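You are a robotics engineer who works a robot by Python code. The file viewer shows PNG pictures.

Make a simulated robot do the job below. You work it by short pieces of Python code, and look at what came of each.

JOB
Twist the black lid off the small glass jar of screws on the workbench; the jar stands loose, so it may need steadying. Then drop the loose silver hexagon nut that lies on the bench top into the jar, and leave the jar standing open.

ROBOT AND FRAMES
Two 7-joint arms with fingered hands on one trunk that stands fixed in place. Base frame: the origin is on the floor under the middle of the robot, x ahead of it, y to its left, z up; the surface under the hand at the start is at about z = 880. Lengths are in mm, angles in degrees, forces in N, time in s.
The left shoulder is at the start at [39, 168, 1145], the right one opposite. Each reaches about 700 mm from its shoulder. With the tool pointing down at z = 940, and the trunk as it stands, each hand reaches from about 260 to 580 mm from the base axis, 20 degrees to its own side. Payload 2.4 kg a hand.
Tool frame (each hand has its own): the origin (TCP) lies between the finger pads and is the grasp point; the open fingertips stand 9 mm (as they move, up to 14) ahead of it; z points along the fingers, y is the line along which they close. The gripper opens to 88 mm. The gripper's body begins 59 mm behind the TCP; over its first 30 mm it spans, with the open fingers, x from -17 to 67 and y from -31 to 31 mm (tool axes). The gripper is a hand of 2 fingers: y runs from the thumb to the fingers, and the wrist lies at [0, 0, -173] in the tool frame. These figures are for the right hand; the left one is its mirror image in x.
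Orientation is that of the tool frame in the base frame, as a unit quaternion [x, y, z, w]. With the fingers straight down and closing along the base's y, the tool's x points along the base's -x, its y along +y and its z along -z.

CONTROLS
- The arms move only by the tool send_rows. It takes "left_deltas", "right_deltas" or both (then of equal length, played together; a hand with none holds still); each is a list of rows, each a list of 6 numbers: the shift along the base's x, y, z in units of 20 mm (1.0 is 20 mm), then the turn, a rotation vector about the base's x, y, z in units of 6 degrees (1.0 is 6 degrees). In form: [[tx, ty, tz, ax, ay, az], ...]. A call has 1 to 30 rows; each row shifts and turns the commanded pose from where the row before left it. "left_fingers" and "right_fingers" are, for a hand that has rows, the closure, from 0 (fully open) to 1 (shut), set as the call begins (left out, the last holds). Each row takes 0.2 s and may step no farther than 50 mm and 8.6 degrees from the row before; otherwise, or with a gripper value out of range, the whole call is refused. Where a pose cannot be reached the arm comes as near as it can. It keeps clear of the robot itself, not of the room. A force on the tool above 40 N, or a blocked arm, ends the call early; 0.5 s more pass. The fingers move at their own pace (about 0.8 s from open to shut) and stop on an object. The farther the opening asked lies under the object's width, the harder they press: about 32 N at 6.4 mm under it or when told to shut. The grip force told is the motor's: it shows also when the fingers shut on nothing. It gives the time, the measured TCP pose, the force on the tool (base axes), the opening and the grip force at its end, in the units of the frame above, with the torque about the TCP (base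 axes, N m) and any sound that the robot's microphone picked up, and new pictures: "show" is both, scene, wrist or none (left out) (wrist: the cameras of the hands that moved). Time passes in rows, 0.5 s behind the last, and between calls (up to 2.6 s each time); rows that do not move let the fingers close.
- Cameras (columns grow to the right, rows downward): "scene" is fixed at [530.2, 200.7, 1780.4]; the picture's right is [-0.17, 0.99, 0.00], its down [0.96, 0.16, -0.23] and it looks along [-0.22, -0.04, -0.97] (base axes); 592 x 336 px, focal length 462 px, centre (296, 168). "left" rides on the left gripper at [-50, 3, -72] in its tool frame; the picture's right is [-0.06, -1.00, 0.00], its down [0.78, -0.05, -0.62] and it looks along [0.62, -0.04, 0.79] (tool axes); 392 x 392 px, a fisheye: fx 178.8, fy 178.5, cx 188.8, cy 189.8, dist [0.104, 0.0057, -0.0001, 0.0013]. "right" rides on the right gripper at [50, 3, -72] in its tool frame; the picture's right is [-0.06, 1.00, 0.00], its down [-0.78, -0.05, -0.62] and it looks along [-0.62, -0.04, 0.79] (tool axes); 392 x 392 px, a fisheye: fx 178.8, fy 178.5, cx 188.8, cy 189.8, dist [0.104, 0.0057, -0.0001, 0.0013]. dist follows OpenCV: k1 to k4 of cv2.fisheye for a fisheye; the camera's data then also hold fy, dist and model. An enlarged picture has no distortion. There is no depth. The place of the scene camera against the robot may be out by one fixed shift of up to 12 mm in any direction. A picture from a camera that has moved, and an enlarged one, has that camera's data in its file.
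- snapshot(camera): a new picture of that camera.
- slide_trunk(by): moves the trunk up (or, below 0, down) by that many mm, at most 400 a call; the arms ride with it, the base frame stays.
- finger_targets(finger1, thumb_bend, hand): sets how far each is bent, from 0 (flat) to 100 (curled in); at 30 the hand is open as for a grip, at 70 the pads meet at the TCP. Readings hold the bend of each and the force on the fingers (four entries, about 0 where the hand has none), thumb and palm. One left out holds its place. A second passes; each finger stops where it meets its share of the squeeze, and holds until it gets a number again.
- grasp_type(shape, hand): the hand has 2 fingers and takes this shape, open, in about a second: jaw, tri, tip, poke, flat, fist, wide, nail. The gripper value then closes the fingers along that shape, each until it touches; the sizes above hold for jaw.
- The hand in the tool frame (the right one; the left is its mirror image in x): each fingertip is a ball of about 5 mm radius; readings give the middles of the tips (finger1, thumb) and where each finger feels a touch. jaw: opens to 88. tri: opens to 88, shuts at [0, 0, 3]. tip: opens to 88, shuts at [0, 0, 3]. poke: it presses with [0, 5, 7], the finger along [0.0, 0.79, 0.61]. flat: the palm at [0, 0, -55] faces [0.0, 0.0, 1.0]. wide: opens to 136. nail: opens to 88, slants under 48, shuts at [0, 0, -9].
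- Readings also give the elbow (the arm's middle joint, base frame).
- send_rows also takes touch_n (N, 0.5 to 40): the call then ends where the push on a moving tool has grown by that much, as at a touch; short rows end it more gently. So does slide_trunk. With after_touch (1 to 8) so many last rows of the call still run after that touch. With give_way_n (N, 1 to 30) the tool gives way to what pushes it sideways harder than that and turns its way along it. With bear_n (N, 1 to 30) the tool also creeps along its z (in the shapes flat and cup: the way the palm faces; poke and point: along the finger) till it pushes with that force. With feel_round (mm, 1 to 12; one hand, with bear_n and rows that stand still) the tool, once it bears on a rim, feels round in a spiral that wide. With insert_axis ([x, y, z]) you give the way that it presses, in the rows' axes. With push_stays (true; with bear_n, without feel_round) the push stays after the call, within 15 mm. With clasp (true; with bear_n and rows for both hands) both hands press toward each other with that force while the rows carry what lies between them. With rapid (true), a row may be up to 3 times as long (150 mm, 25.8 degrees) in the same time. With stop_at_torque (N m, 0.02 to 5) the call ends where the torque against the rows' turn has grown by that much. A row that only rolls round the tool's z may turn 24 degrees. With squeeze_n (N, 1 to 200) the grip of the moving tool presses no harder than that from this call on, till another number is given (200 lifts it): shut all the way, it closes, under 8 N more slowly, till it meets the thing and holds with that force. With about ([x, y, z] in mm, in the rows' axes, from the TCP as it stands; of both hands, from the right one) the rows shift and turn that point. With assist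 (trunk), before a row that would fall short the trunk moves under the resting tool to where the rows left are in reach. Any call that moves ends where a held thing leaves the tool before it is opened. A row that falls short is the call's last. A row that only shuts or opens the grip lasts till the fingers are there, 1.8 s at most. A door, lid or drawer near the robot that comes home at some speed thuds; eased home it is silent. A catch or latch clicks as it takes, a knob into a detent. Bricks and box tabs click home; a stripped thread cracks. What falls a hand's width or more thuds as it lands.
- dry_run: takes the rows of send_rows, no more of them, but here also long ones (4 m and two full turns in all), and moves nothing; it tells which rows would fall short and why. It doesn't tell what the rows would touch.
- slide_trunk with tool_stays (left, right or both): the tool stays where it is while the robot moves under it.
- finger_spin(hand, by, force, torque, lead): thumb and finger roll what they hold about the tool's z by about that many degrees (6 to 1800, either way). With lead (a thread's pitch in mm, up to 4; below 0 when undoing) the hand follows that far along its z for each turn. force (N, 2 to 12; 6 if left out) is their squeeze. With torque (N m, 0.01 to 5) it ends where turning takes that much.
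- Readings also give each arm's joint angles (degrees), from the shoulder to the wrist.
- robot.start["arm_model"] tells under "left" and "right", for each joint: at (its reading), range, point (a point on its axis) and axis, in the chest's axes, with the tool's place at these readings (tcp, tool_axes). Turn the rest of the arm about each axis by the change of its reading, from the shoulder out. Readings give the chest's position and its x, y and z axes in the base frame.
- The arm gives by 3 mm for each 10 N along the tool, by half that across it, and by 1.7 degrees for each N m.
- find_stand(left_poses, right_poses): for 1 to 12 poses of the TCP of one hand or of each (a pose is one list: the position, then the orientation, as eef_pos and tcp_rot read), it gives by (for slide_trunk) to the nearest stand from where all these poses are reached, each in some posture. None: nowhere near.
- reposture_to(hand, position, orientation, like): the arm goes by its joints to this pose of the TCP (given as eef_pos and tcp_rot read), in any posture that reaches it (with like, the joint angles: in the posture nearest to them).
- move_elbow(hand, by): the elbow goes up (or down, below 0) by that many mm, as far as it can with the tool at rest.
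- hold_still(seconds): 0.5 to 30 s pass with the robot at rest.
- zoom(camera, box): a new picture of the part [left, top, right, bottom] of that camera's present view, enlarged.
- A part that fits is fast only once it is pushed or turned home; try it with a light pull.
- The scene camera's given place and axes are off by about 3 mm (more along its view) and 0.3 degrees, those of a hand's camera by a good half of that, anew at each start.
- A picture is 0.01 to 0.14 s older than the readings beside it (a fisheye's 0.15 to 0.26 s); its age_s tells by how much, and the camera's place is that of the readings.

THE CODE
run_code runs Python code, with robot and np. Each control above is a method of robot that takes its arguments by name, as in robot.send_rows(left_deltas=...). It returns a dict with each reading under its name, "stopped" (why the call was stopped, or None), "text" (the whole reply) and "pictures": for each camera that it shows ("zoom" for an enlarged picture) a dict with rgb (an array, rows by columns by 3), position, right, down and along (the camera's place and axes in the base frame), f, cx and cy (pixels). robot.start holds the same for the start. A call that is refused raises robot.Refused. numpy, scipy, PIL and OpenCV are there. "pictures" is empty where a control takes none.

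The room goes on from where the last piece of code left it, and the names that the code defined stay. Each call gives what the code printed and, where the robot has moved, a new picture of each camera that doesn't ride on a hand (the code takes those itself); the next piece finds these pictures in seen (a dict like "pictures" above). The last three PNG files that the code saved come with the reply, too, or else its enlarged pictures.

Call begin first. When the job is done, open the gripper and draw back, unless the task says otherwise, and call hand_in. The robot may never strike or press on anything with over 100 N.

Request:
begin()

```text
The code runs in /workdir/runs/start0.
t: 0.0
left_eef_pos: [330.1, 352.6, 1196.2]
left_tcp_rot: [0.0, 1.0, 0.0, 0.001]
left_ft_force: [0.6, 1.0, 0.0]
left_torque: [-0.03, 0.02, 0.0]
left_finger_gap: 87.7
left_gripper_force: 0.1
left_shape: jaw
left_bend: [30.0, 30.0]
left_finger forces: [0.0, 0.1, 0.0, 0.1, 0.0, 0.0]
left_fingertips: [[0.0, 49.7, 3.4], [-0.1, -50.0, 3.0]]
left_joint angles: [157.5, 66.3, -124.0, 89.3, 112.9, -115.4, 110.8]
left_elbow: [111.9, 405.6, 1253.0]
right_eef_pos: [357.8, 5.8, 1270.8]
right_tcp_rot: [-0.001, 1.0, -0.001, 0.001]
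right_ft_force: [-0.9, -0.1, -0.3]
right_torque: [-0.03, 0.0, 0.0]
right_finger_gap: 88.1
right_gripper_force: 0.1
right_shape: jaw
right_bend: [30.0, 30.0]
right_finger forces: [0.0, 0.1, 0.0, 0.0, 0.1, 0.1]
right_fingertips: [[0.6, 49.4, 4.0], [-0.6, -49.3, 3.7]]
right_joint angles: [135.4, 9.6, -85.5, 65.1, 124.8, -115.1, -24.9]
right_elbow: [240.2, -184.6, 1325.9]
trunk travel left (down, up): [-375.0, 475.0]
chest position: [22.1, 1.4, 1145.1]
chest axes: [[0.997, -0.0001, -0.0772], [0.0, 1.0, -0.0013], [0.0772, 0.0013, 0.997]]
at 0 s; pictures: scene
```

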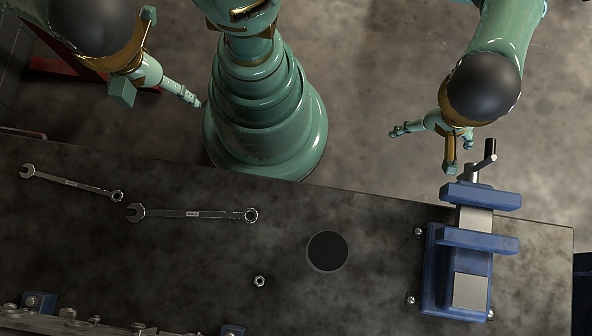

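```python
import numpy as np, json
from PIL import Image
print(robot.start.keys())
print(robot.start['arm_model'])
def save(p,name,scale=1):
    im=Image.fromarray(np.asarray(p['rgb']).astype(np.uint8))
    if scale!=1: im=im.resize((int(im.width*scale),int(im.height*scale)),Image.LANCZOS)
    im.save(name)
z=robot.zoom(camera='scene',box=[230,200,380,310])
print({k:v for k,v in z['pictures']['zoom'].items() if k!='rgb'})
save(z['pictures']['zoom'],'z.png')
for c in ['left','right']:
    s=robot.snapshot(camera=c)
    print({k:v for k,v in s['pictures'][c].items() if k!='rgb'})
    save(s['pictures'][c],c+'.png',2)
```

```text
dict_keys(['stopped', 'text', 't', 'left_eef_pos', 'left_tcp_rot', 'left_ft_force', 'left_torque', 'left_finger_gap', 'left_gripper_force', 'left_shape', 'left_bend', 'left_finger forces', 'left_fingertips', 'left_joint angles', 'left_elbow', 'right_eef_pos', 'right_tcp_rot', 'right_ft_force', 'right_torque', 'right_finger_gap', 'right_gripper_force', 'right_shape', 'right_bend', 'right_finger forces', 'right_fingertips', 'right_joint angles', 'right_elbow', 'trunk travel left (down, up)', 'chest position', 'chest axes', 'pictures', 'arm_model'])
{'left': {'at': [157.47, 66.33, -123.95, 89.27, 112.94, -115.43, 110.82], 'range': [[-66.0, 170.0], [-23.0, 147.0], [-147.0, 147.0], [2.0, 144.0], [-164.0, 164.0], [-115.0, 115.0], [-172.0, 172.0]], 'point': [[16.6, 102.2, 0.3], [16.6, 166.3, 0.4], [29.0, 240.5, 30.6], [80.0, 404.6, 114.6], [148.5, 404.2, 164.1], [285.5, 349.6, 248.0], [289.9, 349.7, 193.2]], 'axis': [[0.0001, -1.0, -0.0013], [-0.9248, -0.0006, 0.3806], [-0.1527, -0.9154, -0.3725], [0.5724, 0.2253, -0.7884], [-0.8075, 0.3219, -0.4943], [-0.3542, -0.9347, -0.03], [-0.0793, -0.002, 0.9969]], 'slides': [False, False, False, False, False, False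, False], 'tcp': [299.2, 349.9, 75.5], 'tool_axes': [[-0.9969, 0.0, -0.0793], [-0.0001, 1.0, 0.002], [0.0793, 0.002, -0.9969]]}, 'right': {'at': [135.41, 9.58, -85.54, 65.13, 124.78, -115.11, -24.88], 'range': [[-66.0, 170.0], [-23.0, 147.0], [-147.0, 147.0], [2.0, 144.0], [-164.0, 164.0], [-115.0, 115.0], [-172.0, 172.0]], 'point': [[16.7, -105.3, 0.0], [16.7, -169.4, 0.0], [72.7, -182.9, 57.1], [205.0, -187.6, 195.1], [249.0, -137.5, 246.9], [307.6, 1.9, 324.0], [312.0, 1.9, 269.2]], 'axis': [[0.0001, -1.0, -0.0013], [0.7142, 0.001, -0.7], [0.6902, -0.1674, 0.704], [-0.7211, -0.0777, 0.6885], [0.3451, 0.8213, 0.4542], [0.9048, -0.4198, 0.0717], [0.0795, 0.0012, -0.9968]], 'slides': [False, False, False, False, False, False, False], 'tcp': [321.4, 2.1, 151.5], 'tool_axes': [[-0.9968, -0.001, -0.0795], [-0.0011, 1.0, 0.0011], [0.0795, 0.0012, -0.9968]]}}
{'position': array([ 530.2,  200.7, 1780.4]), 'right': array([-0.1662,  0.9861,  0.    ]), 'down': array([ 0.9603,  0.1618, -0.2274]), 'along': array([-0.2242, -0.0378, -0.9738]), 'f': 1409.9, 'cx': 268.5, 'cy': -97.7, 'age_s': 0.061}
{'position': array([ 379.5,  356.2, 1268.6]), 'right': array([ 6.100e-02, -9.982e-01,  7.000e-04]), 'down': array([-0.7832, -0.0474,  0.62  ]), 'along': array([-0.6189, -0.0383, -0.7846]), 'f': 178.8, 'cx': 188.8, 'cy': 189.8, 'fy': 178.5, 'dist': array([ 1.04e-01,  5.70e-03, -1.00e-04,  1.30e-03]), 'model': 'fisheye', 'age_s': 0.237}
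{'position': array([ 307. ,    7.9, 1344. ]), 'right': array([ 0.06  ,  0.9982, -0.0021]), 'down': array([ 0.7847, -0.0459,  0.6181]), 'along': array([ 0.6169, -0.0387, -0.786 ]), 'f': 178.8, 'cx': 188.8, 'cy': 189.8, 'fy': 178.5, 'dist': array([ 1.04e-01,  5.70e-03, -1.00e-04,  1.30e-03]), 'model': 'fisheye', 'age_s': 0.233}
at 0 s; pictures: z.png, left.png, right.png
```

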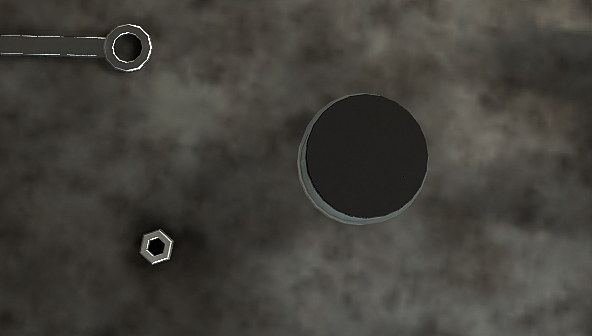

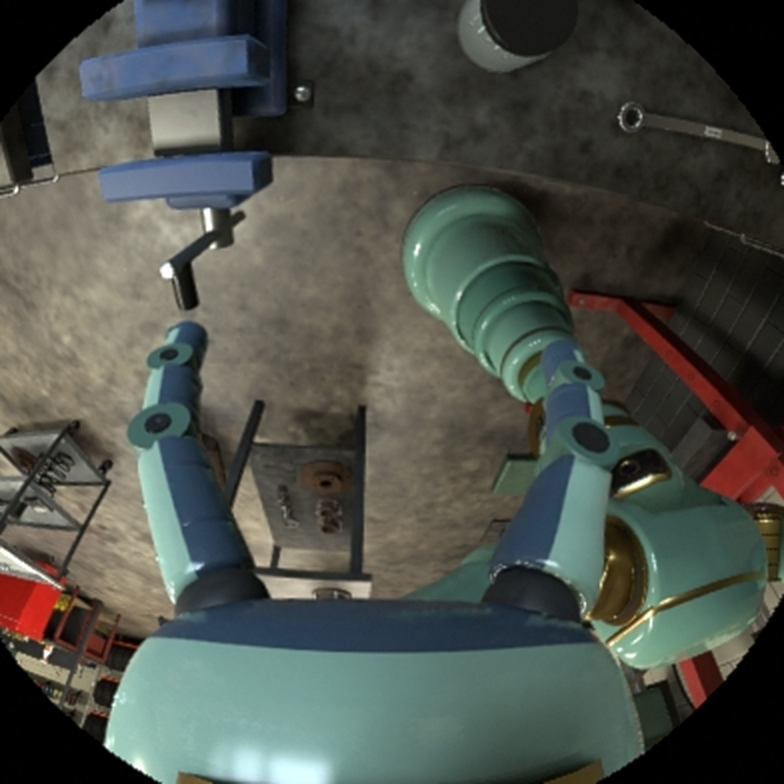

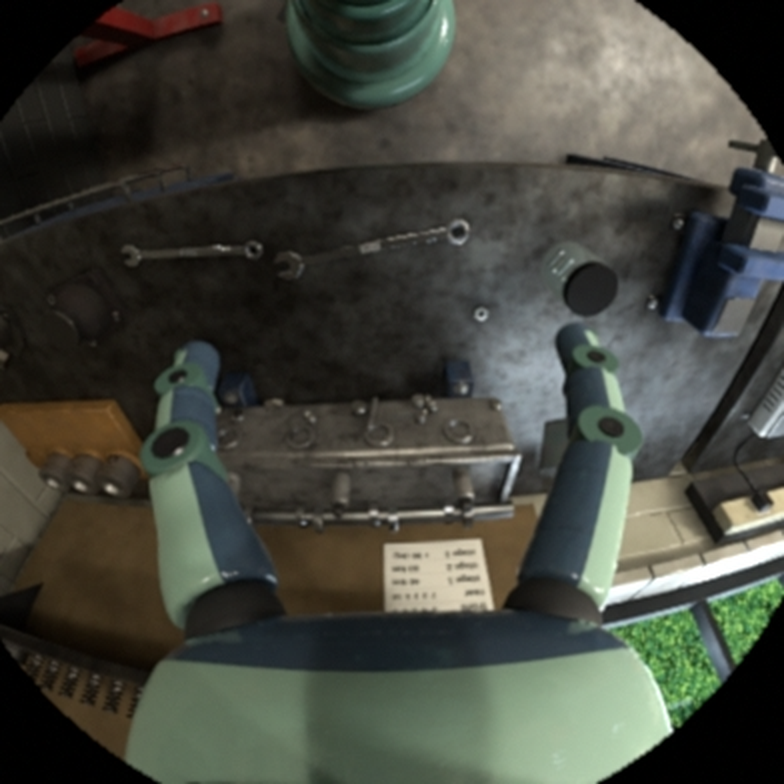

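```python
import cv2
from scipy.spatial.transform import Rotation as Rot
def ray(p,u,v):
    if p.get('model')=='fisheye':
        K=np.array([[p['f'],0,p['cx']],[0,p['fy'],p['cy']],[0,0,1.]])
        x=(u-p['cx'])/p['f']; y=(v-p['cy'])/p['fy']
        td=np.hypot(x,y); th=td; k=p['dist']
        for i in range(30):
            f=th*(1+k[0]*th**2+k[1]*th**4+k[2]*th**6+k[3]*th**8)-td
            df=1+3*k[0]*th**2+5*k[1]*th**4+7*k[2]*th**6+9*k[3]*th**8
            th-=f/df
        c=np.array([np.sin(th)*x/max(td,1e-9),np.sin(th)*y/max(td,1e-9),np.cos(th)])
    else:
        c=np.array([(u-p['cx'])/p['f'],(v-p['cy'])/p['f'],1.])
    d=c[0]*np.array(p['right'])+c[1]*np.array(p['down'])+c[2]*np.array(p['along'])
    return np.array(p['position'],float),d/np.linalg.norm(d)
def onz(p,u,v,z):
    o,d=ray(p,u,v); return o+d*(z-o[2])/d[2]
def tri(rays):
    A=np.zeros((3,3));b=np.zeros(3)
    for o,d in rays:
        M=np.eye(3)-np.outer(d,d);A+=M;b+=M@o
    x=np.linalg.solve(A,b)
    return x,[np.linalg.norm((np.eye(3)-np.outer(d,d))@(x-o)) for o,d in rays]
def proj(p,X):
    v=np.array(X,float)-np.array(p['position'])
    c=np.array([v@p['right'],v@p['down'],v@p['along']])
    if p.get('model')=='fisheye':
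        r=np.hypot(c[0],c[1]);th=np.arctan2(r,c[2]);k=p['dist']
        td=th*(1+k[0]*th**2+k[1]*th**4+k[2]*th**6+k[3]*th**8)
        return np.array([p['cx']+p['f']*td*c[0]/r,p['cy']+p['fy']*td*c[1]/r])
    return np.array([p['cx']+p['f']*c[0]/c[2],p['cy']+p['f']*c[1]/c[2]])
def zoom(cam,box,name=None,scale=1):
    p=robot.zoom(camera=cam,box=[float(b) for b in box])['pictures']['zoom']
    if name: save(p,name,scale)
    return p
zs=z['pictures']['zoom']
zr=zoom('right',[225,105,325,185],'zr.png',2)
zl=zoom('left',[215,0,335,85],'zl.png',2)
for p in (zr,zl): print({k:v for k,v in p.items() if k!='rgb'},p['rgb'].shape)
```

```text
{'position': array([ 307. ,    7.9, 1344. ]), 'right': array([ 0.06  ,  0.9982, -0.0021]), 'down': array([ 0.7847, -0.0459,  0.6181]), 'along': array([ 0.6169, -0.0387, -0.786 ]), 'f': 535.8, 'cx': -109.9, 'cy': 359.6, 'age_s': 0.233} (392, 392, 3)
{'position': array([ 379.5,  356.2, 1268.6]), 'right': array([ 6.100e-02, -9.982e-01,  7.000e-04]), 'down': array([-0.7832, -0.0474,  0.62  ]), 'along': array([-0.6189, -0.0383, -0.7846]), 'f': 197.6, 'cx': -31.9, 'cy': 423.5, 'age_s': 0.237} (392, 392, 3)
at 0 s; pictures: zr.png, zl.png
```

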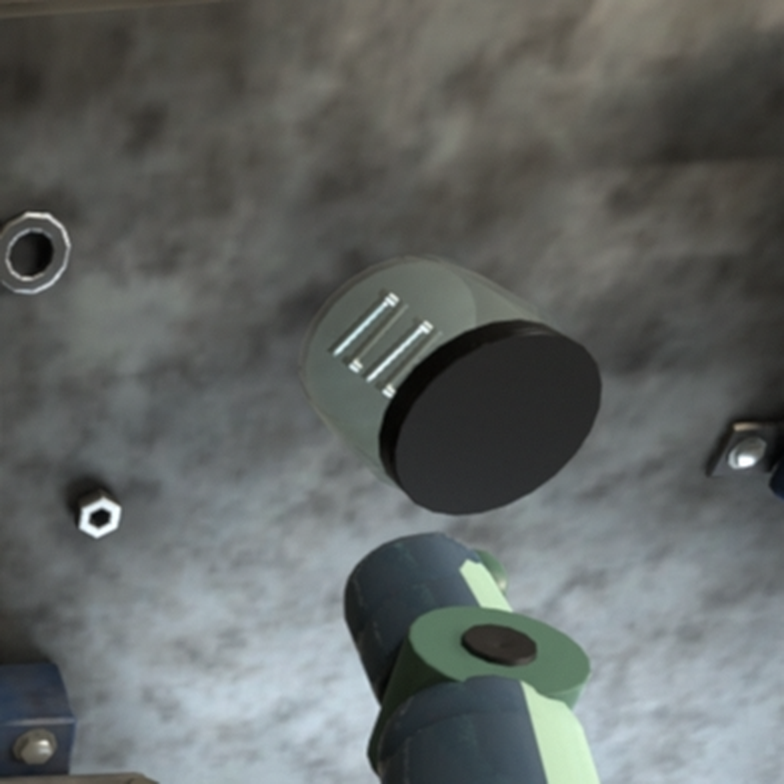

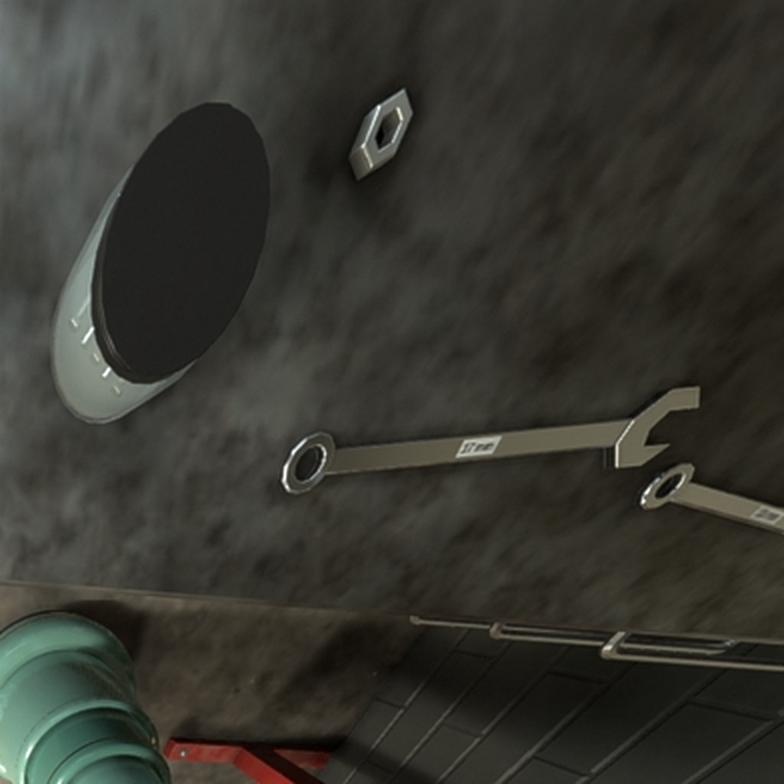

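```python
print('nut',tri([ray(zs,156,246),ray(zr,99.5/2,517/2),ray(zl,387/2,127/2)]))
print('nut',tri([ray(zr,99.5/2,517/2),ray(zl,387/2,127/2)]))
print('ring',tri([ray(zs,128,47),ray(zr,31/2,253/2),ray(zl,309/2,462/2)]))
print('ring',tri([ray(zr,31/2,253/2),ray(zl,309/2,462/2)]))
print('lid',tri([ray(zs,367,156),ray(zr,498/2,423/2),ray(zl,186/2,243/2)]))
from scipy.optimize import least_squares
pts=[(zs,[(306,156),(428,156),(367,94),(367,218)]),
(zr,[(u/2,v/2) for u,v in [(601,385),(394,455),(455,514),(535,334),(560,471),(440,368)]]),
(zl,[(u/2,v/2) for u,v in [(215,102),(270,180),(140,382),(102,285),(237,303),(140,157)]])]
def res(x,pts):
    r=[]
    for p,L in pts:
        for u,v in L:
            r.append(np.linalg.norm(onz(p,u,v,x[2])[:2]-x[:2])-x[3])
    return r
s=least_squares(res,[480,250,980,35],args=(pts,));print(s.x,np.round(s.fun,1))
s=least_squares(res,[480,250,980,35],args=(pts[1:],));print(s.x,np.round(s.fun,1))
for uv in [(298,368),(410,256),(340,442)]:
    print(onz(zr,uv[0]/2,uv[1]/2,880))
sc=robot.start['pictures']['scene']
for n,uv in dict(edge1=(0,133),edge2=(300,181),edge3=(572,227),visebase=(427,222),visebase2=(420,312),blue=(235,326)).items(): print(n,onz(sc,*uv,880))
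for n,uv in dict(jaw=(440,195),jaw2=(436,238),crank=(492,140)).items(): print(n,onz(sc,*uv,1000))
```

```text
nut (array([550.89577997, 139.04614613, 892.40390209]), [np.float64(4.855421171887635), np.float64(2.5711563971252143), np.float64(2.8412724637640734)])
nut (array([551.43823965, 141.76329449, 891.93618066]), [np.float64(0.7479729186077482), np.float64(0.7479729186076651)])
ring (array([433.19975584,  98.05126897, 887.97084994]), [np.float64(4.275706997329118), np.float64(2.900603151684831), np.float64(2.436801028089429)])
ring (array([433.45186758, 100.60445533, 888.08418827]), [np.float64(1.332036517570029), np.float64(1.3320365175699818)])
lid (array([480.1119261 , 253.00985239, 975.41480438]), [np.float64(4.540196385266667), np.float64(4.314075006765626), np.float64(4.32203698154822)])
[479.66700566 253.77317205 974.30363848  34.59941159] [ 5.  -5.5  0.9 -0.4  1.9 -2.1 -1.3  0.2  1.5  0.5  1.2 -0.8  1.1 -0.
 -3.9  1.7]
[479.73897862 255.56494303 973.80905965  34.60623704] [ 0.5 -0.6 -1.  -0.1  0.3  1.5  1.2  0.9  0.8 -1.9 -2.   0.3]
[489.26353188 222.96504665 880.        ]
[444.72729916 257.76521642 880.        ]
[525.16580743 250.25627243 880.        ]
edge1 [ 350.94260256 -441.64004408  880.        ]
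edge2 [347.77346348 178.01264522 880.        ]
edge3 [349.88721064 714.69705136 880.        ]
visebase [387.06994303 435.59083752 880.        ]
visebase2 [556.68199271 439.92292785 880.        ]
blue [638.47548824 104.18172372 880.        ]
jaw [ 356.36538579  421.5030785  1000.        ]
jaw2 [ 430.37010575  421.91622544 1000.        ]
crank [ 243.22551623  502.36606073 1000.        ]
at 0 s; pictures: none, as the robot has not moved
```

```python
def Rside(az,t):
    az=np.radians(az);t=np.radians(t)
    zz=np.array([np.cos(az)*np.cos(t),np.sin(az)*np.cos(t),-np.sin(t)])
    xx=np.array([np.cos(az)*np.sin(t),np.sin(az)*np.sin(t),np.cos(t)])
    return Rot.from_matrix(np.c_[xx,np.cross(zz,xx),zz])
def Rdown(yaw): return Rot.from_euler('z',yaw,degrees=True)*Rot.from_quat([0,1,0,0])
def pose(p,R): return [float(v) for v in p]+[float(v) for v in R.as_quat()]
for az in (35,45,55,65):
    r=robot.find_stand(left_poses=[pose([480,255,967],Rdown(y)) for y in (-90,-45,0,45)]+[pose([480,255,1030],Rdown(0))],right_poses=[pose([480,255,912],Rside(az,8)),pose(np.array([480,255,912])-Rside(az,8).apply([0,0,80]),Rside(az,8))])
    print(az,r['text'])
print(robot.find_stand(left_poses=[pose([551,141,884],Rdown(y)) for y in (-90,-45,0,45)])['text'])
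AM=robot.start['arm_model']
def fk(hand,q,st):
    m=AM[hand];T=np.eye(4);pts=[]
    for i in range(7):
        a=np.array(m['axis'][i]);a=a/np.linalg.norm(a);p=np.array(m['point'][i])
        pts.append(T[:3,:3]@p+T[:3,3])
        Rm=Rot.from_rotvec(a*np.radians(q[i]-m['at'][i])).as_matrix()
        Ti=np.eye(4);Ti[:3,:3]=Rm;Ti[:3,3]=p-Rm@p;T=T@Ti
    C=np.array(st['chest axes']).T;c=np.array(st['chest position'])
    tcp=T[:3,:3]@np.array(m['tcp'])+T[:3,3]
    Rt=T[:3,:3]@np.array(m['tool_axes']).T
    return C@tcp+c,Rot.from_matrix(C@Rt),[C@p+c for p in pts]
st=robot.start
for h in('left','right'):
    p,R,pts=fk(h,st[h+'_joint angles'],st);print(p,R.as_quat(),pts[3],pts[5])
def iks(hand,p,R,st,n=30,seed=0):
    rng=np.random.default_rng(seed);rg=np.array(AM[hand]['range']);out=[]
    def f(q):
        pp,RR,_=fk(hand,q,st);return np.r_[pp-p,200*(RR*R.inv()).as_rotvec()]
    for i in range(n):
        s=least_squares(f,rng.uniform(rg[:,0],rg[:,1]),bounds=(rg[:,0],rg[:,1]),max_nfev=60)
        if s.cost<0.5: out.append((s.x,min((s.x-rg[:,0]).min(),(rg[:,1]-s.x).min()),fk(hand,s.x,st)[2][3]))
    return out
for q,m,e in iks('right',np.array([480,255,912]),Rside(45,8),st,20): print(np.round(q),round(m),np.round(e))
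```

```text
35 by: -100.0
45 by: -100.0
55 by: -100.0
65 by: -100.0
by: -200.0
[ 326.32447448  351.34830485 1196.8164189 ] [2.17110322e-04 9.99998746e-01 9.97046515e-04 1.21093430e-03] [ 110.71869395  406.07853233 1252.78349198] [ 325.92705174  351.0498575  1369.85658805]
[ 354.24103684    3.65440313 1271.50221194] [-6.52763783e-04  9.99999085e-01  6.38040715e-04  9.98452805e-04] [ 241.56065775 -186.06297977 1324.00727105] [ 353.85344761    3.43995602 1444.55032945]
[ 64. -12. -94.  55. 142.  27.  17.] 11 [ 261.  -85. 1011.]
[  59.  -12.  -87.   55.  -38.  -24. -172.] 0 [252. -85. 997.]
[  60.  -12.  -87.   55.  -38.  -24. -171.] 1 [252. -85. 998.]
[ 53. -13. -76.  55. 142.  20.  -5.] 10 [238. -82. 980.]
[ 36. -23. -42.  55.  -2. -11.  99.] 0 [185. -47. 949.]
[ 36. -23. -42.  55.  -2. -11.  98.] 0 [184. -46. 949.]
[ 52. -13. -74.  55. -37. -19. 172.] 0 [235. -81. 977.]
at 0 s; pictures: scene
```

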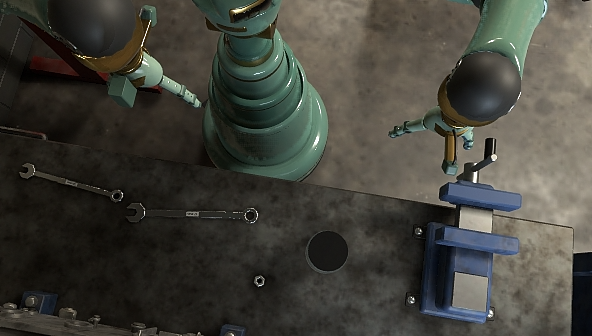

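```python
def brief(r,hands=('left','right')):
    print('t',r['t'],'stopped',r['stopped'])
    for h in hands:
        if h+'_eef_pos' in r:
            print(h,np.round(r[h+'_eef_pos'],1),np.round(r[h+'_tcp_rot'],3),'F',r[h+'_ft_force'],'T',r[h+'_torque'],'gap',r[h+'_finger_gap'],'gf',r[h+'_gripper_force'],'q',r[h+'_joint angles'],'elb',r[h+'_elbow'])
S=dict(robot.start)
def upd(r):
    S.update({k:v for k,v in r.items() if k!='pictures'});return r
r=upd(robot.slide_trunk(by=-100));print(r['text'])
for az in (40,50):
  print(az)
  for q,m,e in iks('right',np.array([480,255,912]),Rside(az,8),S,16): print(np.round(q),round(m),np.round(e))
```

```text
t: 1.8
left_eef_pos: [330.1, 353.1, 1096.0]
left_tcp_rot: [0.0, 1.0, -0.001, 0.0]
left_ft_force: [0.7, -0.5, 0.5]
left_torque: [-0.01, -0.01, -0.01]
left_finger_gap: 87.7
left_gripper_force: 0.0
left_shape: jaw
left_bend: [30.0, 30.0]
left_finger forces: [0.0, 0.1, 0.0, 0.0, 0.1, 0.0]
left_fingertips: [[0.0, 49.7, 3.4], [-0.1, -50.0, 3.0]]
left_joint angles: [166.6, 67.6, -129.4, 92.5, 114.5, -115.2, 111.7]
left_elbow: [110.0, 410.6, 1153.3]
right_eef_pos: [358.0, 5.1, 1172.8]
right_tcp_rot: [-0.001, 1.0, -0.002, 0.001]
right_ft_force: [-0.3, 0.2, 0.6]
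right_torque: [-0.01, 0.05, -0.03]
right_finger_gap: 88.1
right_gripper_force: 0.1
right_shape: jaw
right_bend: [30.0, 30.0]
right_finger forces: [0.0, 0.0, 0.1, 0.0, 0.1, 0.1]
right_fingertips: [[0.6, 49.4, 4.0], [-0.6, -49.9, 2.4]]
right_joint angles: [138.4, 11.1, -83.4, 69.5, 125.6, -115.1, -21.0]
right_elbow: [253.0, -194.2, 1228.8]
trunk travel left (down, up): [-275.0, 575.0]
chest position: [35.0, 1.4, 1048.0]
chest axes: [[0.9913, -0.0002, -0.1317], [0.0, 1.0, -0.0014], [0.1317, 0.0013, 0.9913]]
40
[ 42. -23. -46.  75. -13. -35. 112.] 0 [203. -44. 857.]
50
[ 106.  -14. -127.   75.  164.   38.   49.] 0 [ 308.  -80. 1069.]
[  86.   -6. -100.   75.  -12.  -32. -172.] 0 [ 312. -115.  989.]
[ 106.  -14. -127.   75.  164.   38.   49.] 0 [ 308.  -80. 1069.]
at 2 s; pictures: scene
```

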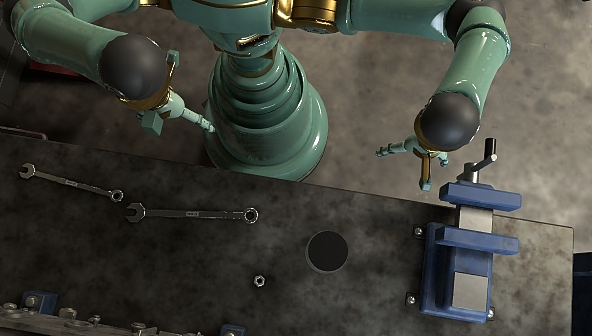

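```python
def cur(h): return np.array(S[h+'_eef_pos'],float),Rot.from_quat(S[h+'_tcp_rot'])
def rows_between(p0,R0,p1,R1,step=20,astep=6,n=None):
    d=np.array(p1,float)-p0;rv=np.degrees((R1*R0.inv()).as_rotvec())
    if n is None: n=int(max(1,np.ceil(np.linalg.norm(d)/step),np.ceil(np.linalg.norm(rv)/astep)))
    return [[float(v) for v in np.r_[d/n/20,rv/n/6]] for i in range(n)]
def rows_to(h,p,R=None,**k):
    p0,R0=cur(h);return rows_between(p0,R0,p,R0 if R is None else R,**k)
def go(h,p,R=None,step=20,astep=6,fingers=None,quiet=False,**kw):
    rows=rows_to(h,p,R,step=step,astep=astep)
    for i in range(0,len(rows),30):
        a={h+'_deltas':rows[i:i+30]}
        if fingers is not None:a[h+'_fingers']=fingers
        r=upd(robot.send_rows(**a,**kw))
        if r['stopped']:break
    if not quiet: brief(r,(h,))
    return r
def dry(h,p,R=None,**k):
    r=robot.dry_run(**{h+'_deltas':rows_to(h,p,R,**k)});print(r['text']);return r
J=np.array([480,255.])
Rr=Rside(50,8)
pre=np.r_[J,912]-Rr.apply([0,0,110])+[0,0,80]
print(pre,np.degrees((Rr*cur('right')[1].inv()).as_rotvec()))
dry('right',pre,Rr,astep=8)
dry('left',[480,275,1060],Rdown(0))
for q,m,e in iks('right',np.array([480,255,912]),Rside(50,8),S,50,1): print(np.round(q),round(m),np.round(e))
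```

```text
[ 409.98147507  171.55517136 1007.30904111] [  89.83931845   41.75074461 -103.20912264]
right hand would fall short: row 18 (row 18: joint 3, 5 at its end (1 is at the shoulder); short by 5.0 mm and 3.0 degrees; another posture of the arm reaches the last pose; with assist the robot looks for a place from which the rows are in reach)
right fingertips at the last pose, as now bent (base frame): [[449.0, 141.0, 1005.0], [372.0, 204.0, 1006.0]]
every row is in reach
left fingertips at the last pose, as now bent (base frame): [[479.0, 323.0, 1058.0], [479.0, 224.0, 1058.0]]
[ 73.  -5. -83.  75.  -6. -30. 161.] 11 [ 296. -116.  938.]
[ 73.  -5. -83.  75.  -6. -30. 162.] 10 [ 296. -116.  939.]
[ 60.  -9. -66.  75.   2. -30. 133.] 14 [ 268. -102.  895.]
[ 76.  -5. -87.  75.  -8. -31. 168.] 4 [ 301. -117.  950.]
[ 44. -20. -44.  75.  11. -32.  93.] 3 [216. -59. 859.]
[ 109.  -16. -131.   75.  -15.  -39. -126.] 7 [ 303.  -72. 1079.]
[  86.   -6. -100.   75.  -12.  -32. -172.] 0 [ 312. -115.  989.]
[ 41. -22. -40.  75.  12. -33.  85.] 1 [205. -48. 856.]
[ 60.  -9. -66.  75.   2. -30. 132.] 14 [ 267. -101.  894.]
[ 48. -16. -50.  75.   9. -31. 104.] 7 [232. -74. 866.]
[ 50. -15. -52.  75.   8. -31. 107.] 8 [236. -78. 868.]
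[ 62.  -8. -69.  75.   0. -30. 138.] 15 [ 273. -105.  902.]
[  88.   -6. -103.   75.  -12.  -33. -168.] 4 [ 313. -113.  997.]
[ 106.  -14. -127.   75.  164.   38.   49.] 0 [ 308.  -80. 1069.]
[  88.   -6. -103.   75.  -12.  -33. -167.] 5 [ 313. -113.  998.]
[ 55. -11. -59.  75.   5. -30. 120.] 12 [253. -91. 880.]
[  88.   -6. -102.   75.  -12.  -33. -168.] 4 [ 313. -113.  996.]
[ 59.  -9. -65.  76.   3. -30. 130.] 14 [ 266. -101.  892.]
[ 49. -15. -51.  75.   8. -31. 106.] 8 [235. -77. 867.]
at 2 s; pictures: scene
```

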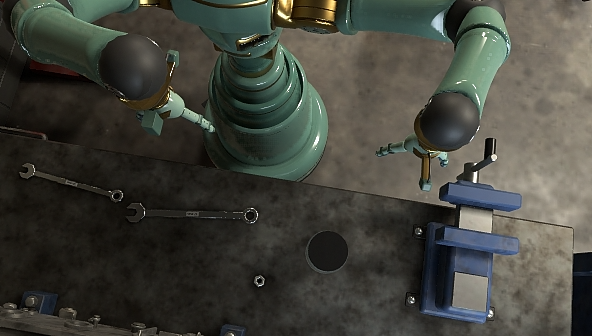

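```python
def ik_elb(hand,p,R,q0,ez,st=None):
    st=st or S
    def f(q):
        pp,RR,pts=fk(hand,q,st);return np.r_[pp-p,200*(RR*R.inv()).as_rotvec(),0.1*(pts[3][2]-ez)]
    s=least_squares(f,q0,max_nfev=80);rg=np.array(AM[hand]['range']);q=s.x
    return np.round(q),round(min((q-rg[:,0]).min(),(rg[:,1]-q).min())),np.round(fk(hand,q,st)[2][3]),round(s.cost,1)
for az in (35,42,50,58):
  for ez in (980,1020,1060):
    for back in (0,100):
        R=Rside(az,8);p=np.r_[J,912]-R.apply([0,0,back])
        print(az,ez,back,*ik_elb('right',p,R,[86,-6,-100,75,160,32,8],ez))
r=go('left',[480,275,1060],Rdown(0))
pl=zoom('left',[90,20,290,220],'zl.png',2)
save(robot.snapshot(camera='left')['pictures']['left'],'left.png',2)
```

```text
35 980 0 [ 84. -11. -98.  74. 172.  52.   5.] -8 [303. -88. 980.] 0.0
35 980 100 [  84.    0. -100.  108.  171.   73.    3.] -7 [ 314. -143.  980.] 0.0
35 1020 0 [  94.  -14. -111.   74.  177.   53.   19.] -13 [ 307.  -78. 1020.] 0.0
35 1020 100 [  94.   -2. -107.  108.  175.   75.   14.] -11 [ 320. -133. 1020.] 0.0
35 1060 0 [ 104.  -19. -123.   74.  183.   53.   34.] -19 [ 300.  -58. 1060.] 0.0
35 1060 100 [ 103.   -5. -115.  108.  179.   75.   25.] -15 [ 318. -118. 1060.] 0.0
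42 980 0 [ 84.  -8. -98.  76. 171.  43.   4.] -7 [ 307. -103.  980.] 0.0
42 980 100 [ 84.   7. -99. 109. 171.  62.   2.] -7 [ 315. -173.  980.] 0.0
42 1020 0 [  94.  -11. -110.   76.  173.   45.   20.] -9 [ 311.  -93. 1020.] 0.0
42 1020 100 [  94.    5. -107.  109.  172.   64.   13.] -8 [ 322. -163. 1020.] 0.0
42 1060 0 [ 104.  -16. -123.   76.  175.   46.   37.] -11 [ 306.  -73. 1060.] 0.0
42 1060 100 [ 103.    1. -116.  109.  174.   65.   25.] -10 [ 322. -148. 1060.] 0.0
50 980 0 [ 84.  -5. -97.  75. 169.  32.   4.] -5 [ 310. -116.  980.] 0.0
50 980 100 [ 84.  13. -97. 109. 170.  47.  -0.] -6 [ 313. -201.  980.] 0.0
50 1020 0 [  94.   -8. -110.   75.  166.   34.   24.] -2 [ 315. -107. 1020.] 0.0
50 1020 100 [  94.   11. -107.  109.  168.   49.   13.] -4 [ 321. -193. 1020.] 0.0
50 1060 0 [ 104.  -13. -124.   75.  165.   37.   43.] -1 [ 310.  -86. 1060.] 0.0
50 1060 100 [ 103.    7. -116.  109.  166.   52.   27.] -2 [ 323. -177. 1060.] 0.0
58 980 0 [ 84.  -3. -96.  73. 167.  20.   4.] -3 [ 312. -125.  980.] 0.0
58 980 100 [ 84.  17. -95. 106. 171.  32.  -3.] -7 [ 310. -222.  980.] 0.0
58 1020 0 [  94.   -6. -110.   73.  155.   23.   33.] 9 [ 317. -116. 1020.] 0.0
58 1020 100 [  93.   15. -106.  106.  163.   34.   16.] 1 [ 318. -215. 1020.] 0.0
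58 1060 0 [ 104.  -11. -125.   73.  149.   29.   57.] 12 [ 313.  -95. 1060.] 0.0
58 1060 100 [ 103.   12. -117.  106.  156.   38.   33.] 8 [ 321. -200. 1060.] 0.0
t 4.6 stopped None
left [ 477.9  273.8 1061.4] [ 0.     1.    -0.001  0.   ] F [-0.7, 0.7, -0.4] T [0.0, -0.01, 0.0] gap 87.7 gf 0.1 q [135.6, 39.9, -117.4, 62.1, 115.7, -102.2, 107.9] elb [236.2, 324.1, 1173.5]
at 5 s; pictures: scene, zl.png, left.png
```

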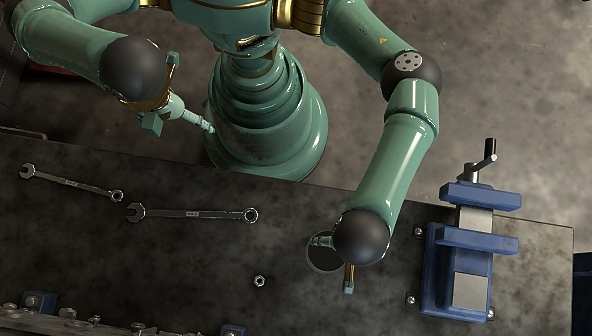

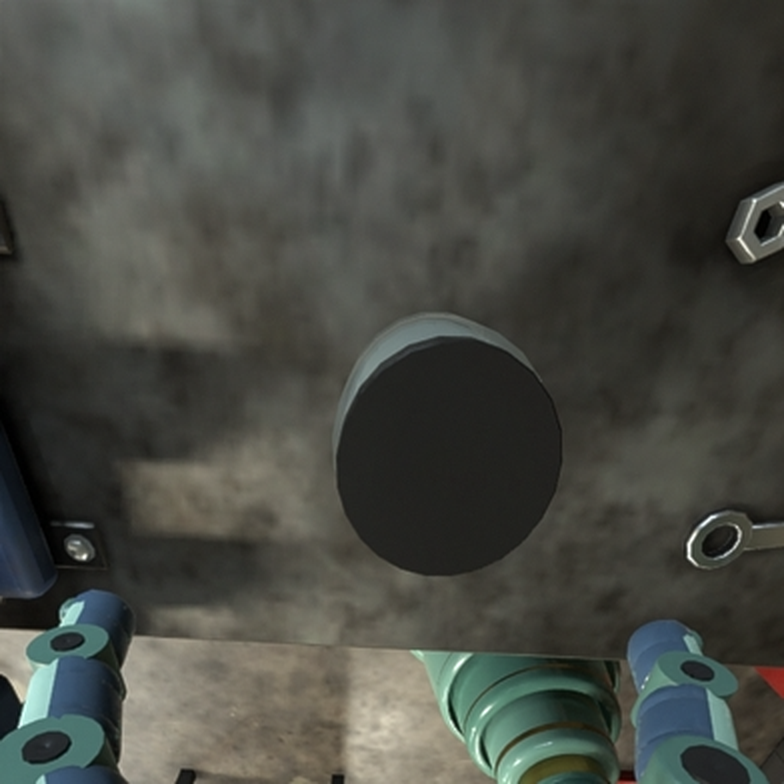

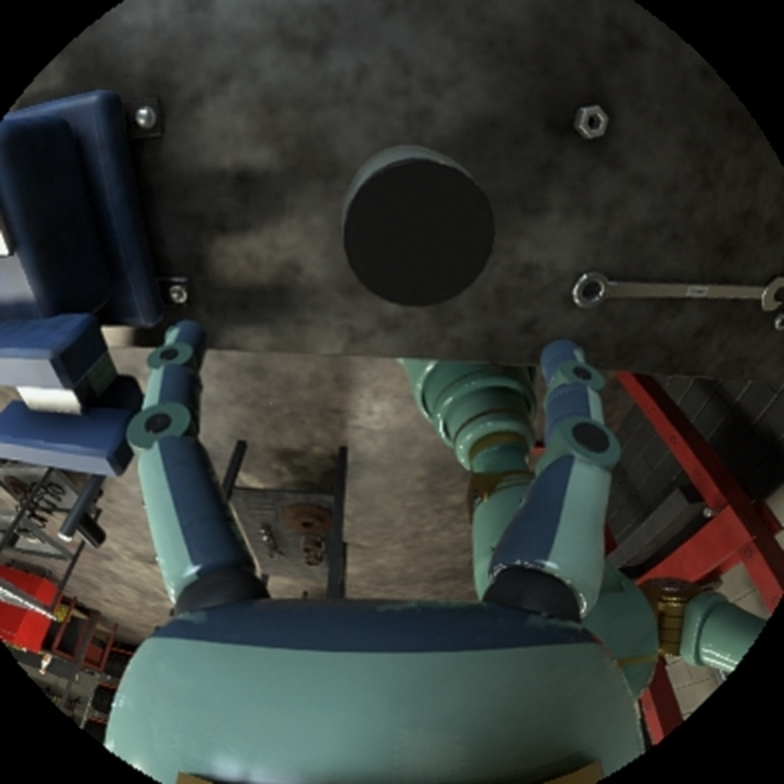

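```python
Lp=[(u/2,v/2) for u,v in [(336,457),(562,445),(445,337),(438,575),(370,376),(534,381),(525,533),(360,528)]]
for zt in (970,974,978):
    s=least_squares(lambda x:res([x[0],x[1],zt,x[2]],[(pl,Lp)]),[480,255,35]);print(zt,s.x,np.round(s.fun,1))
s=least_squares(res,[480,250,980,35],args=(pts[1:]+[(pl,Lp)],) ) if False else None
P0=[(zr,[(u/2,v/2) for u,v in [(601,385),(394,455),(455,514),(535,334),(560,471),(440,368)]]),(zl,[(u/2,v/2) for u,v in [(215,102),(270,180),(140,382),(102,285),(237,303),(140,157)]])]
s=least_squares(res,[480,250,980,35],args=(P0+[(pl,Lp)],));print(s.x,np.round(s.fun,1))
print('nut',tri([ray(pl,769/2,222/2),ray(zr,99.5/2,517/2),ray(zl,387/2,127/2)]))
print('ring',tri([ray(pl,719/2,539/2),ray(zr,31/2,253/2),ray(zl,309/2,462/2)]))
print('far base',onz(pl,435/2,313/2,882))
Rr=Rside(60,8)
pre=np.r_[J,912]-Rr.apply([0,0,130])+[0,0,80];print(pre)
dry('right',pre,Rr,astep=8)
```

```text
970 [481.76229218 253.99293602  34.55746733] [ 0.3  0.6  0.4  1.   0.4 -1.1 -0.3 -1.2]
974 [482.86077285 254.5321327   33.71460228] [ 0.2  0.6  0.4  0.9  0.4 -1.1 -0.3 -1.2]
978 [483.95925353 255.07132938  32.87173722] [ 0.2  0.6  0.4  0.9  0.4 -1.1 -0.3 -1.2]
[481.14278134 255.17265503 972.38291017  34.50577448] [ 2.3 -1.8 -1.6  1.   1.4  1.3  0.5  0.7  2.  -1.5 -1.4 -0.1 -1.   1.3
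  1.1 -0.7  0.3 -0.  -0.7 -3.1]
nut (array([551.62486453, 141.43766855, 892.2818462 ]), [np.float64(0.895867282945621), np.float64(1.1214177390589066), np.float64(0.542030195353253)])
ring (array([433.9085409 , 100.22016902, 887.70033304]), [np.float64(0.9099726723517223), np.float64(1.7850071577127684), np.float64(0.9286695375001978)])
far base [518.51440372 255.45558241 882.        ]
[ 415.63257553  143.51235047 1010.09250312]
every row is in reach
right fingertips at the last pose, as now bent (base frame): [[460.0, 121.0, 1011.0], [374.0, 169.0, 1011.0]]
at 5 s; pictures: scene
```

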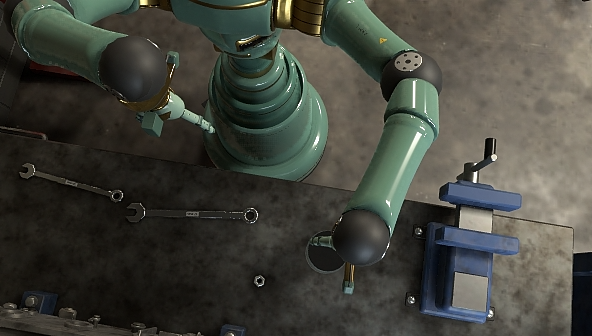

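```python
r=go('right',pre,Rr,astep=7)
save(robot.snapshot(camera='right')['pictures']['right'],'right.png',2)
save(robot.snapshot(camera='left')['pictures']['left'],'left.png',2)
```

```text
t 9.8 stopped None
right [ 416.5  139.4 1012.6] [ 0.655  0.377  0.567 -0.327] F [1.0, 0.5, 0.4] T [0.0, 0.03, 0.0] gap 88.1 gf 0.1 q [136.8, 9.4, -132.9, 117.6, 152.6, 40.2, 65.7] elb [270.0, -192.3, 1200.8]
at 10 s; pictures: scene, right.png, left.png
```

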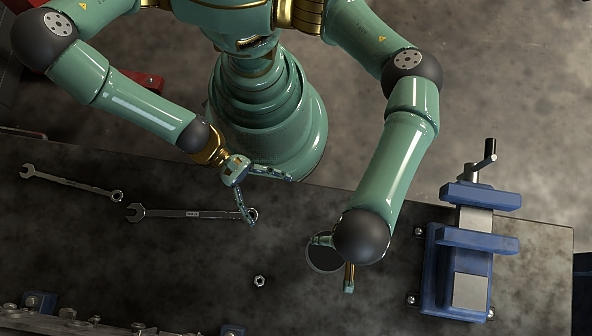

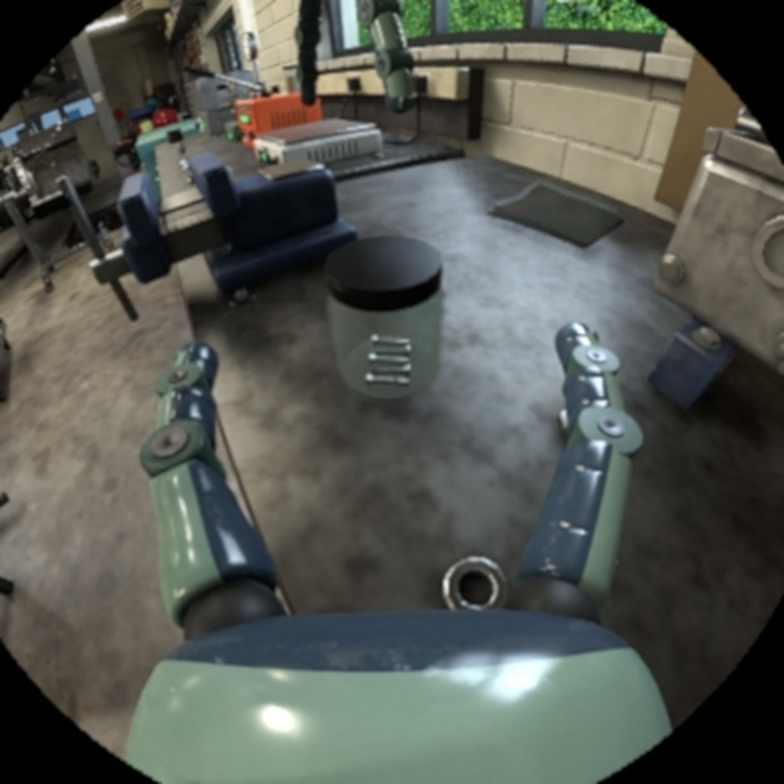

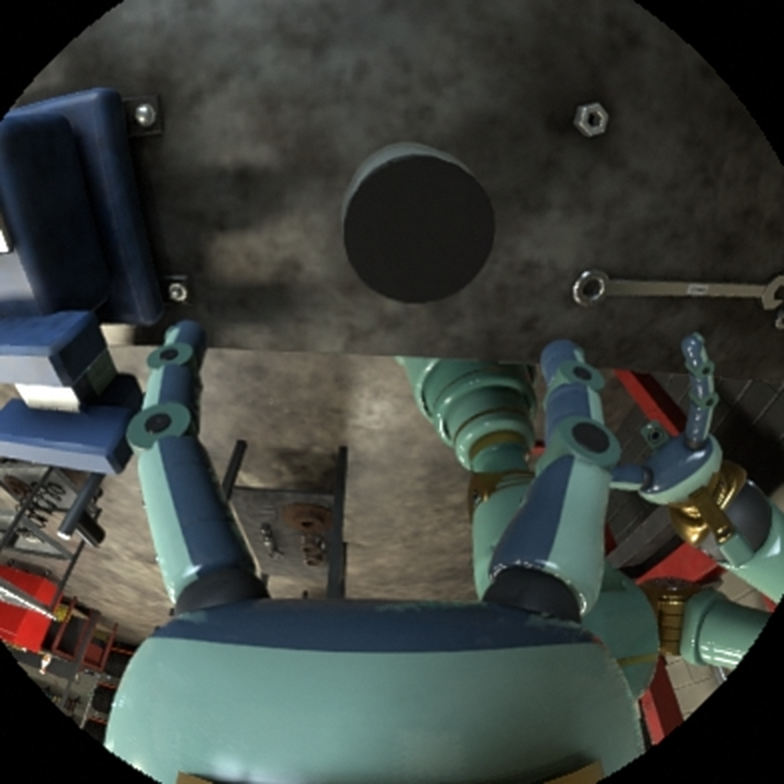

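```python
zh=zoom('scene',[190,125,330,235],'zh.png',2)
zr2=zoom('right',[140,105,245,210],'zr.png',2)
print(S['right_fingertips'],S['right_bend'],S['left_eef_pos'])
```

```text
[[0.6, 49.4, 4.0], [-0.6, -49.9, 2.4]] [30.0, 30.0] [477.6, 274.1, 1061.6]
at 10 s; pictures: zh.png, zr.png
```

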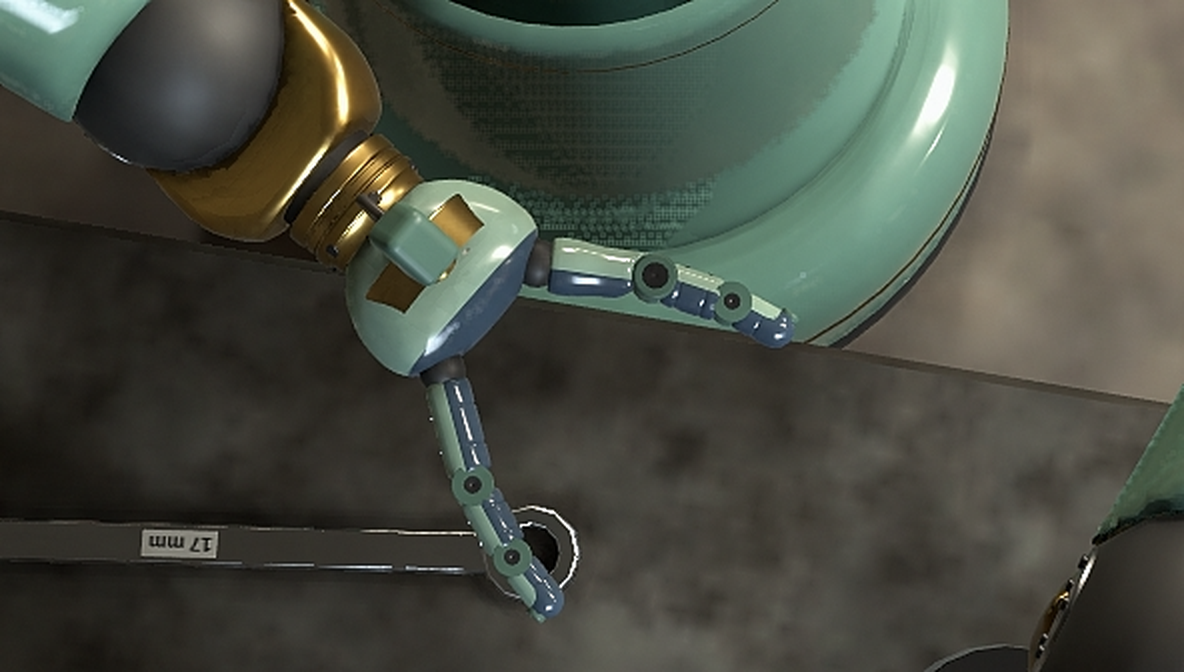

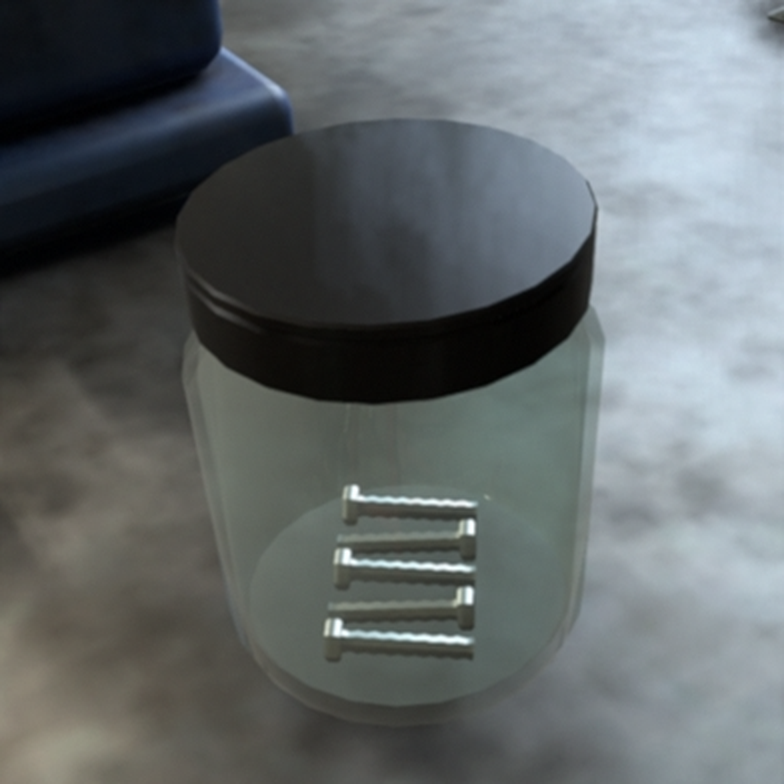

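```python
p,R=cur('right')
def toplane(pic,u,v,p0,n):
    o,d=ray(pic,u,v);return o+d*((p0-o)@n)/(d@n)
nx=R.apply([1,0,0])
for n,uv in dict(thb=(535,262),th1=(655,274),th2=(733,301),tht=(775,328),fb=(442,370),f1=(472,485),f2=(511,557),ft=(545,600),palm=(492,315),wr=(190,70),g1=(380,110),g2=(255,240)).items():
    print(n,np.round(R.inv().apply(toplane(zh,uv[0]/2,uv[1]/2,p,nx)-p),1))
Lp2=[(u/2,v/2) for u,v in [(176,238),(598,205),(400,119),(350,326),(230,300),(520,290),(270,142),(530,143)]]
s=least_squares(res,[480,250,980,35],args=([(zr2,Lp2),(pl,Lp)],));print(s.x,np.round(s.fun,1))
s=least_squares(res,[480,250,980,35],args=([(zr2,Lp2),P0[0]],));print(s.x,np.round(s.fun,1))
def axisdist(pic,u,v,c):
    o,d=ray(pic,u,v);t=((c-o[:2])@d[:2])/(d[:2]@d[:2]);X=o+t*d
    return np.linalg.norm(X[:2]-c),X[2]
c=s.x[:2]
for uv in [(181,375),(604,345),(232,612),(581,605),(191,330),(591,300)]: print(uv,axisdist(zr2,uv[0]/2,uv[1]/2,c))
def oncyl(pic,u,v,c,r):
    o,d=ray(pic,u,v);a=d[:2]@d[:2];b=2*(o[:2]-c)@d[:2];cc=(o[:2]-c)@(o[:2]-c)-r*r
    return o+d*(-b-np.sqrt(b*b-4*a*cc))/(2*a)
print(oncyl(zr2,375/2,403/2,c,34),oncyl(zr2,400/2,726/2,c,36))
```

```text
thb [  0.  -20.  -62.7]
th1 [ -0.  -39.1 -35.5]
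th2 [  0.  -47.5 -14.1]
tht [ -0.  -49.4  -0.4]
fb [ -0.   19.2 -62.4]
f1 [ -0.   37.7 -35.6]
f2 [ -0.   45.7 -14.8]
ft [-0.  48.5 -0.1]
palm [  0.   -1.2 -62. ]
wr [  -0.     1.4 -169. ]
g1 [   0.   -24.3 -122.7]
g2 [   0.    25.2 -124.4]
[483.41889139 253.23325388 971.11021097  34.62076628] [-1.4  3.   0.3  0.5 -0.5  0.9 -0.8  1.   0.8 -0.9 -1.   2.  -0.1 -3.
 -0.6  0. ]
[484.49228238 257.1148933  969.01303556  35.59924311] [-2.7  3.7  0.3  0.  -1.6  1.2 -1.5  1.6  2.6 -3.2 -4.2  2.   0.1  1.6]
(181, 375) (np.float64(36.60791212719584), np.float64(943.0420950639661))
(604, 345) (np.float64(42.16243333107029), np.float64(944.6509167311499))
(232, 612) (np.float64(35.82472491191334), np.float64(880.5736949621522))
(581, 605) (np.float64(42.35074408354997), np.float64(878.3285823688991))
(191, 330) (np.float64(33.28309433108224), np.float64(951.6025390818661))
(591, 300) (np.float64(39.20641907516711), np.float64(953.3216433209351))
[467.4221947  227.71060608 953.48571887] [467.09068696 225.60006382 873.51054248]
at 10 s; pictures: none, as the robot has not moved
```

```python
for zt in (969,972,975):
    s=least_squares(lambda x:res([x[0],x[1],zt,x[2]],[(zr2,Lp2)]),[480,255,35]);print(zt,s.x,np.round(s.fun,1))
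r=upd(robot.grasp_type(shape='wide',hand='right'));print(r['right_fingertips'],r['right_finger_gap'],r['right_bend'])
Rr=Rside(60,4)
J=np.array([482,254.])
p1=np.r_[J,922]-Rr.apply([0,0,85])+[0,0,15]
dry('right',p1,Rr)
```

```text
969 [486.79197542 255.63629623  35.66247661] [-0.1  0.9  0.   0.2  0.1 -0.7  0.1 -0.5]
972 [483.91347758 250.63139836  34.63276121] [-0.   0.9  0.   0.2  0.1 -0.7  0.1 -0.5]
975 [481.03497973 245.62650049  33.60304581] [-0.   0.9  0.   0.2  0.1 -0.6  0.1 -0.5]
[[0.7, 72.1, -13.4], [-0.4, -73.2, -14.0]] 135.8 [0.0, 0.0]
every row is in reach
right fingertips at the last pose, as now bent (base frame): [[495.0, 136.0, 942.0], [369.0, 208.0, 943.0]]
at 11 s; pictures: scene
```

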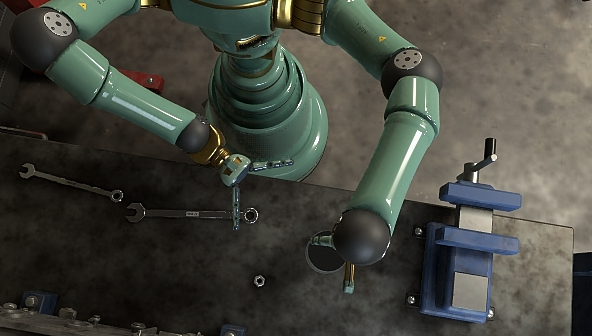

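```python
r=go('right',p1,Rr,step=12)
pr=robot.snapshot(camera='right')['pictures']['right'];save(pr,'right.png',2)
zr3=zoom('right',[110,70,280,240],'zr.png',2)
save(robot.snapshot(camera='left')['pictures']['left'],'left.png',2)
```

```text
t 12.6 stopped None
right [439.3 182.5 943.6] [ 0.634  0.366  0.591 -0.339] F [0.4, -0.5, -0.8] T [0.04, -0.02, 0.0] gap 135.8 gf 0.1 q [117.7, 1.9, -131.1, 103.0, 146.0, 45.4, 60.8] elb [310.6, -157.2, 1120.1]
at 13 s; pictures: scene, right.png, zr.png, left.png
```

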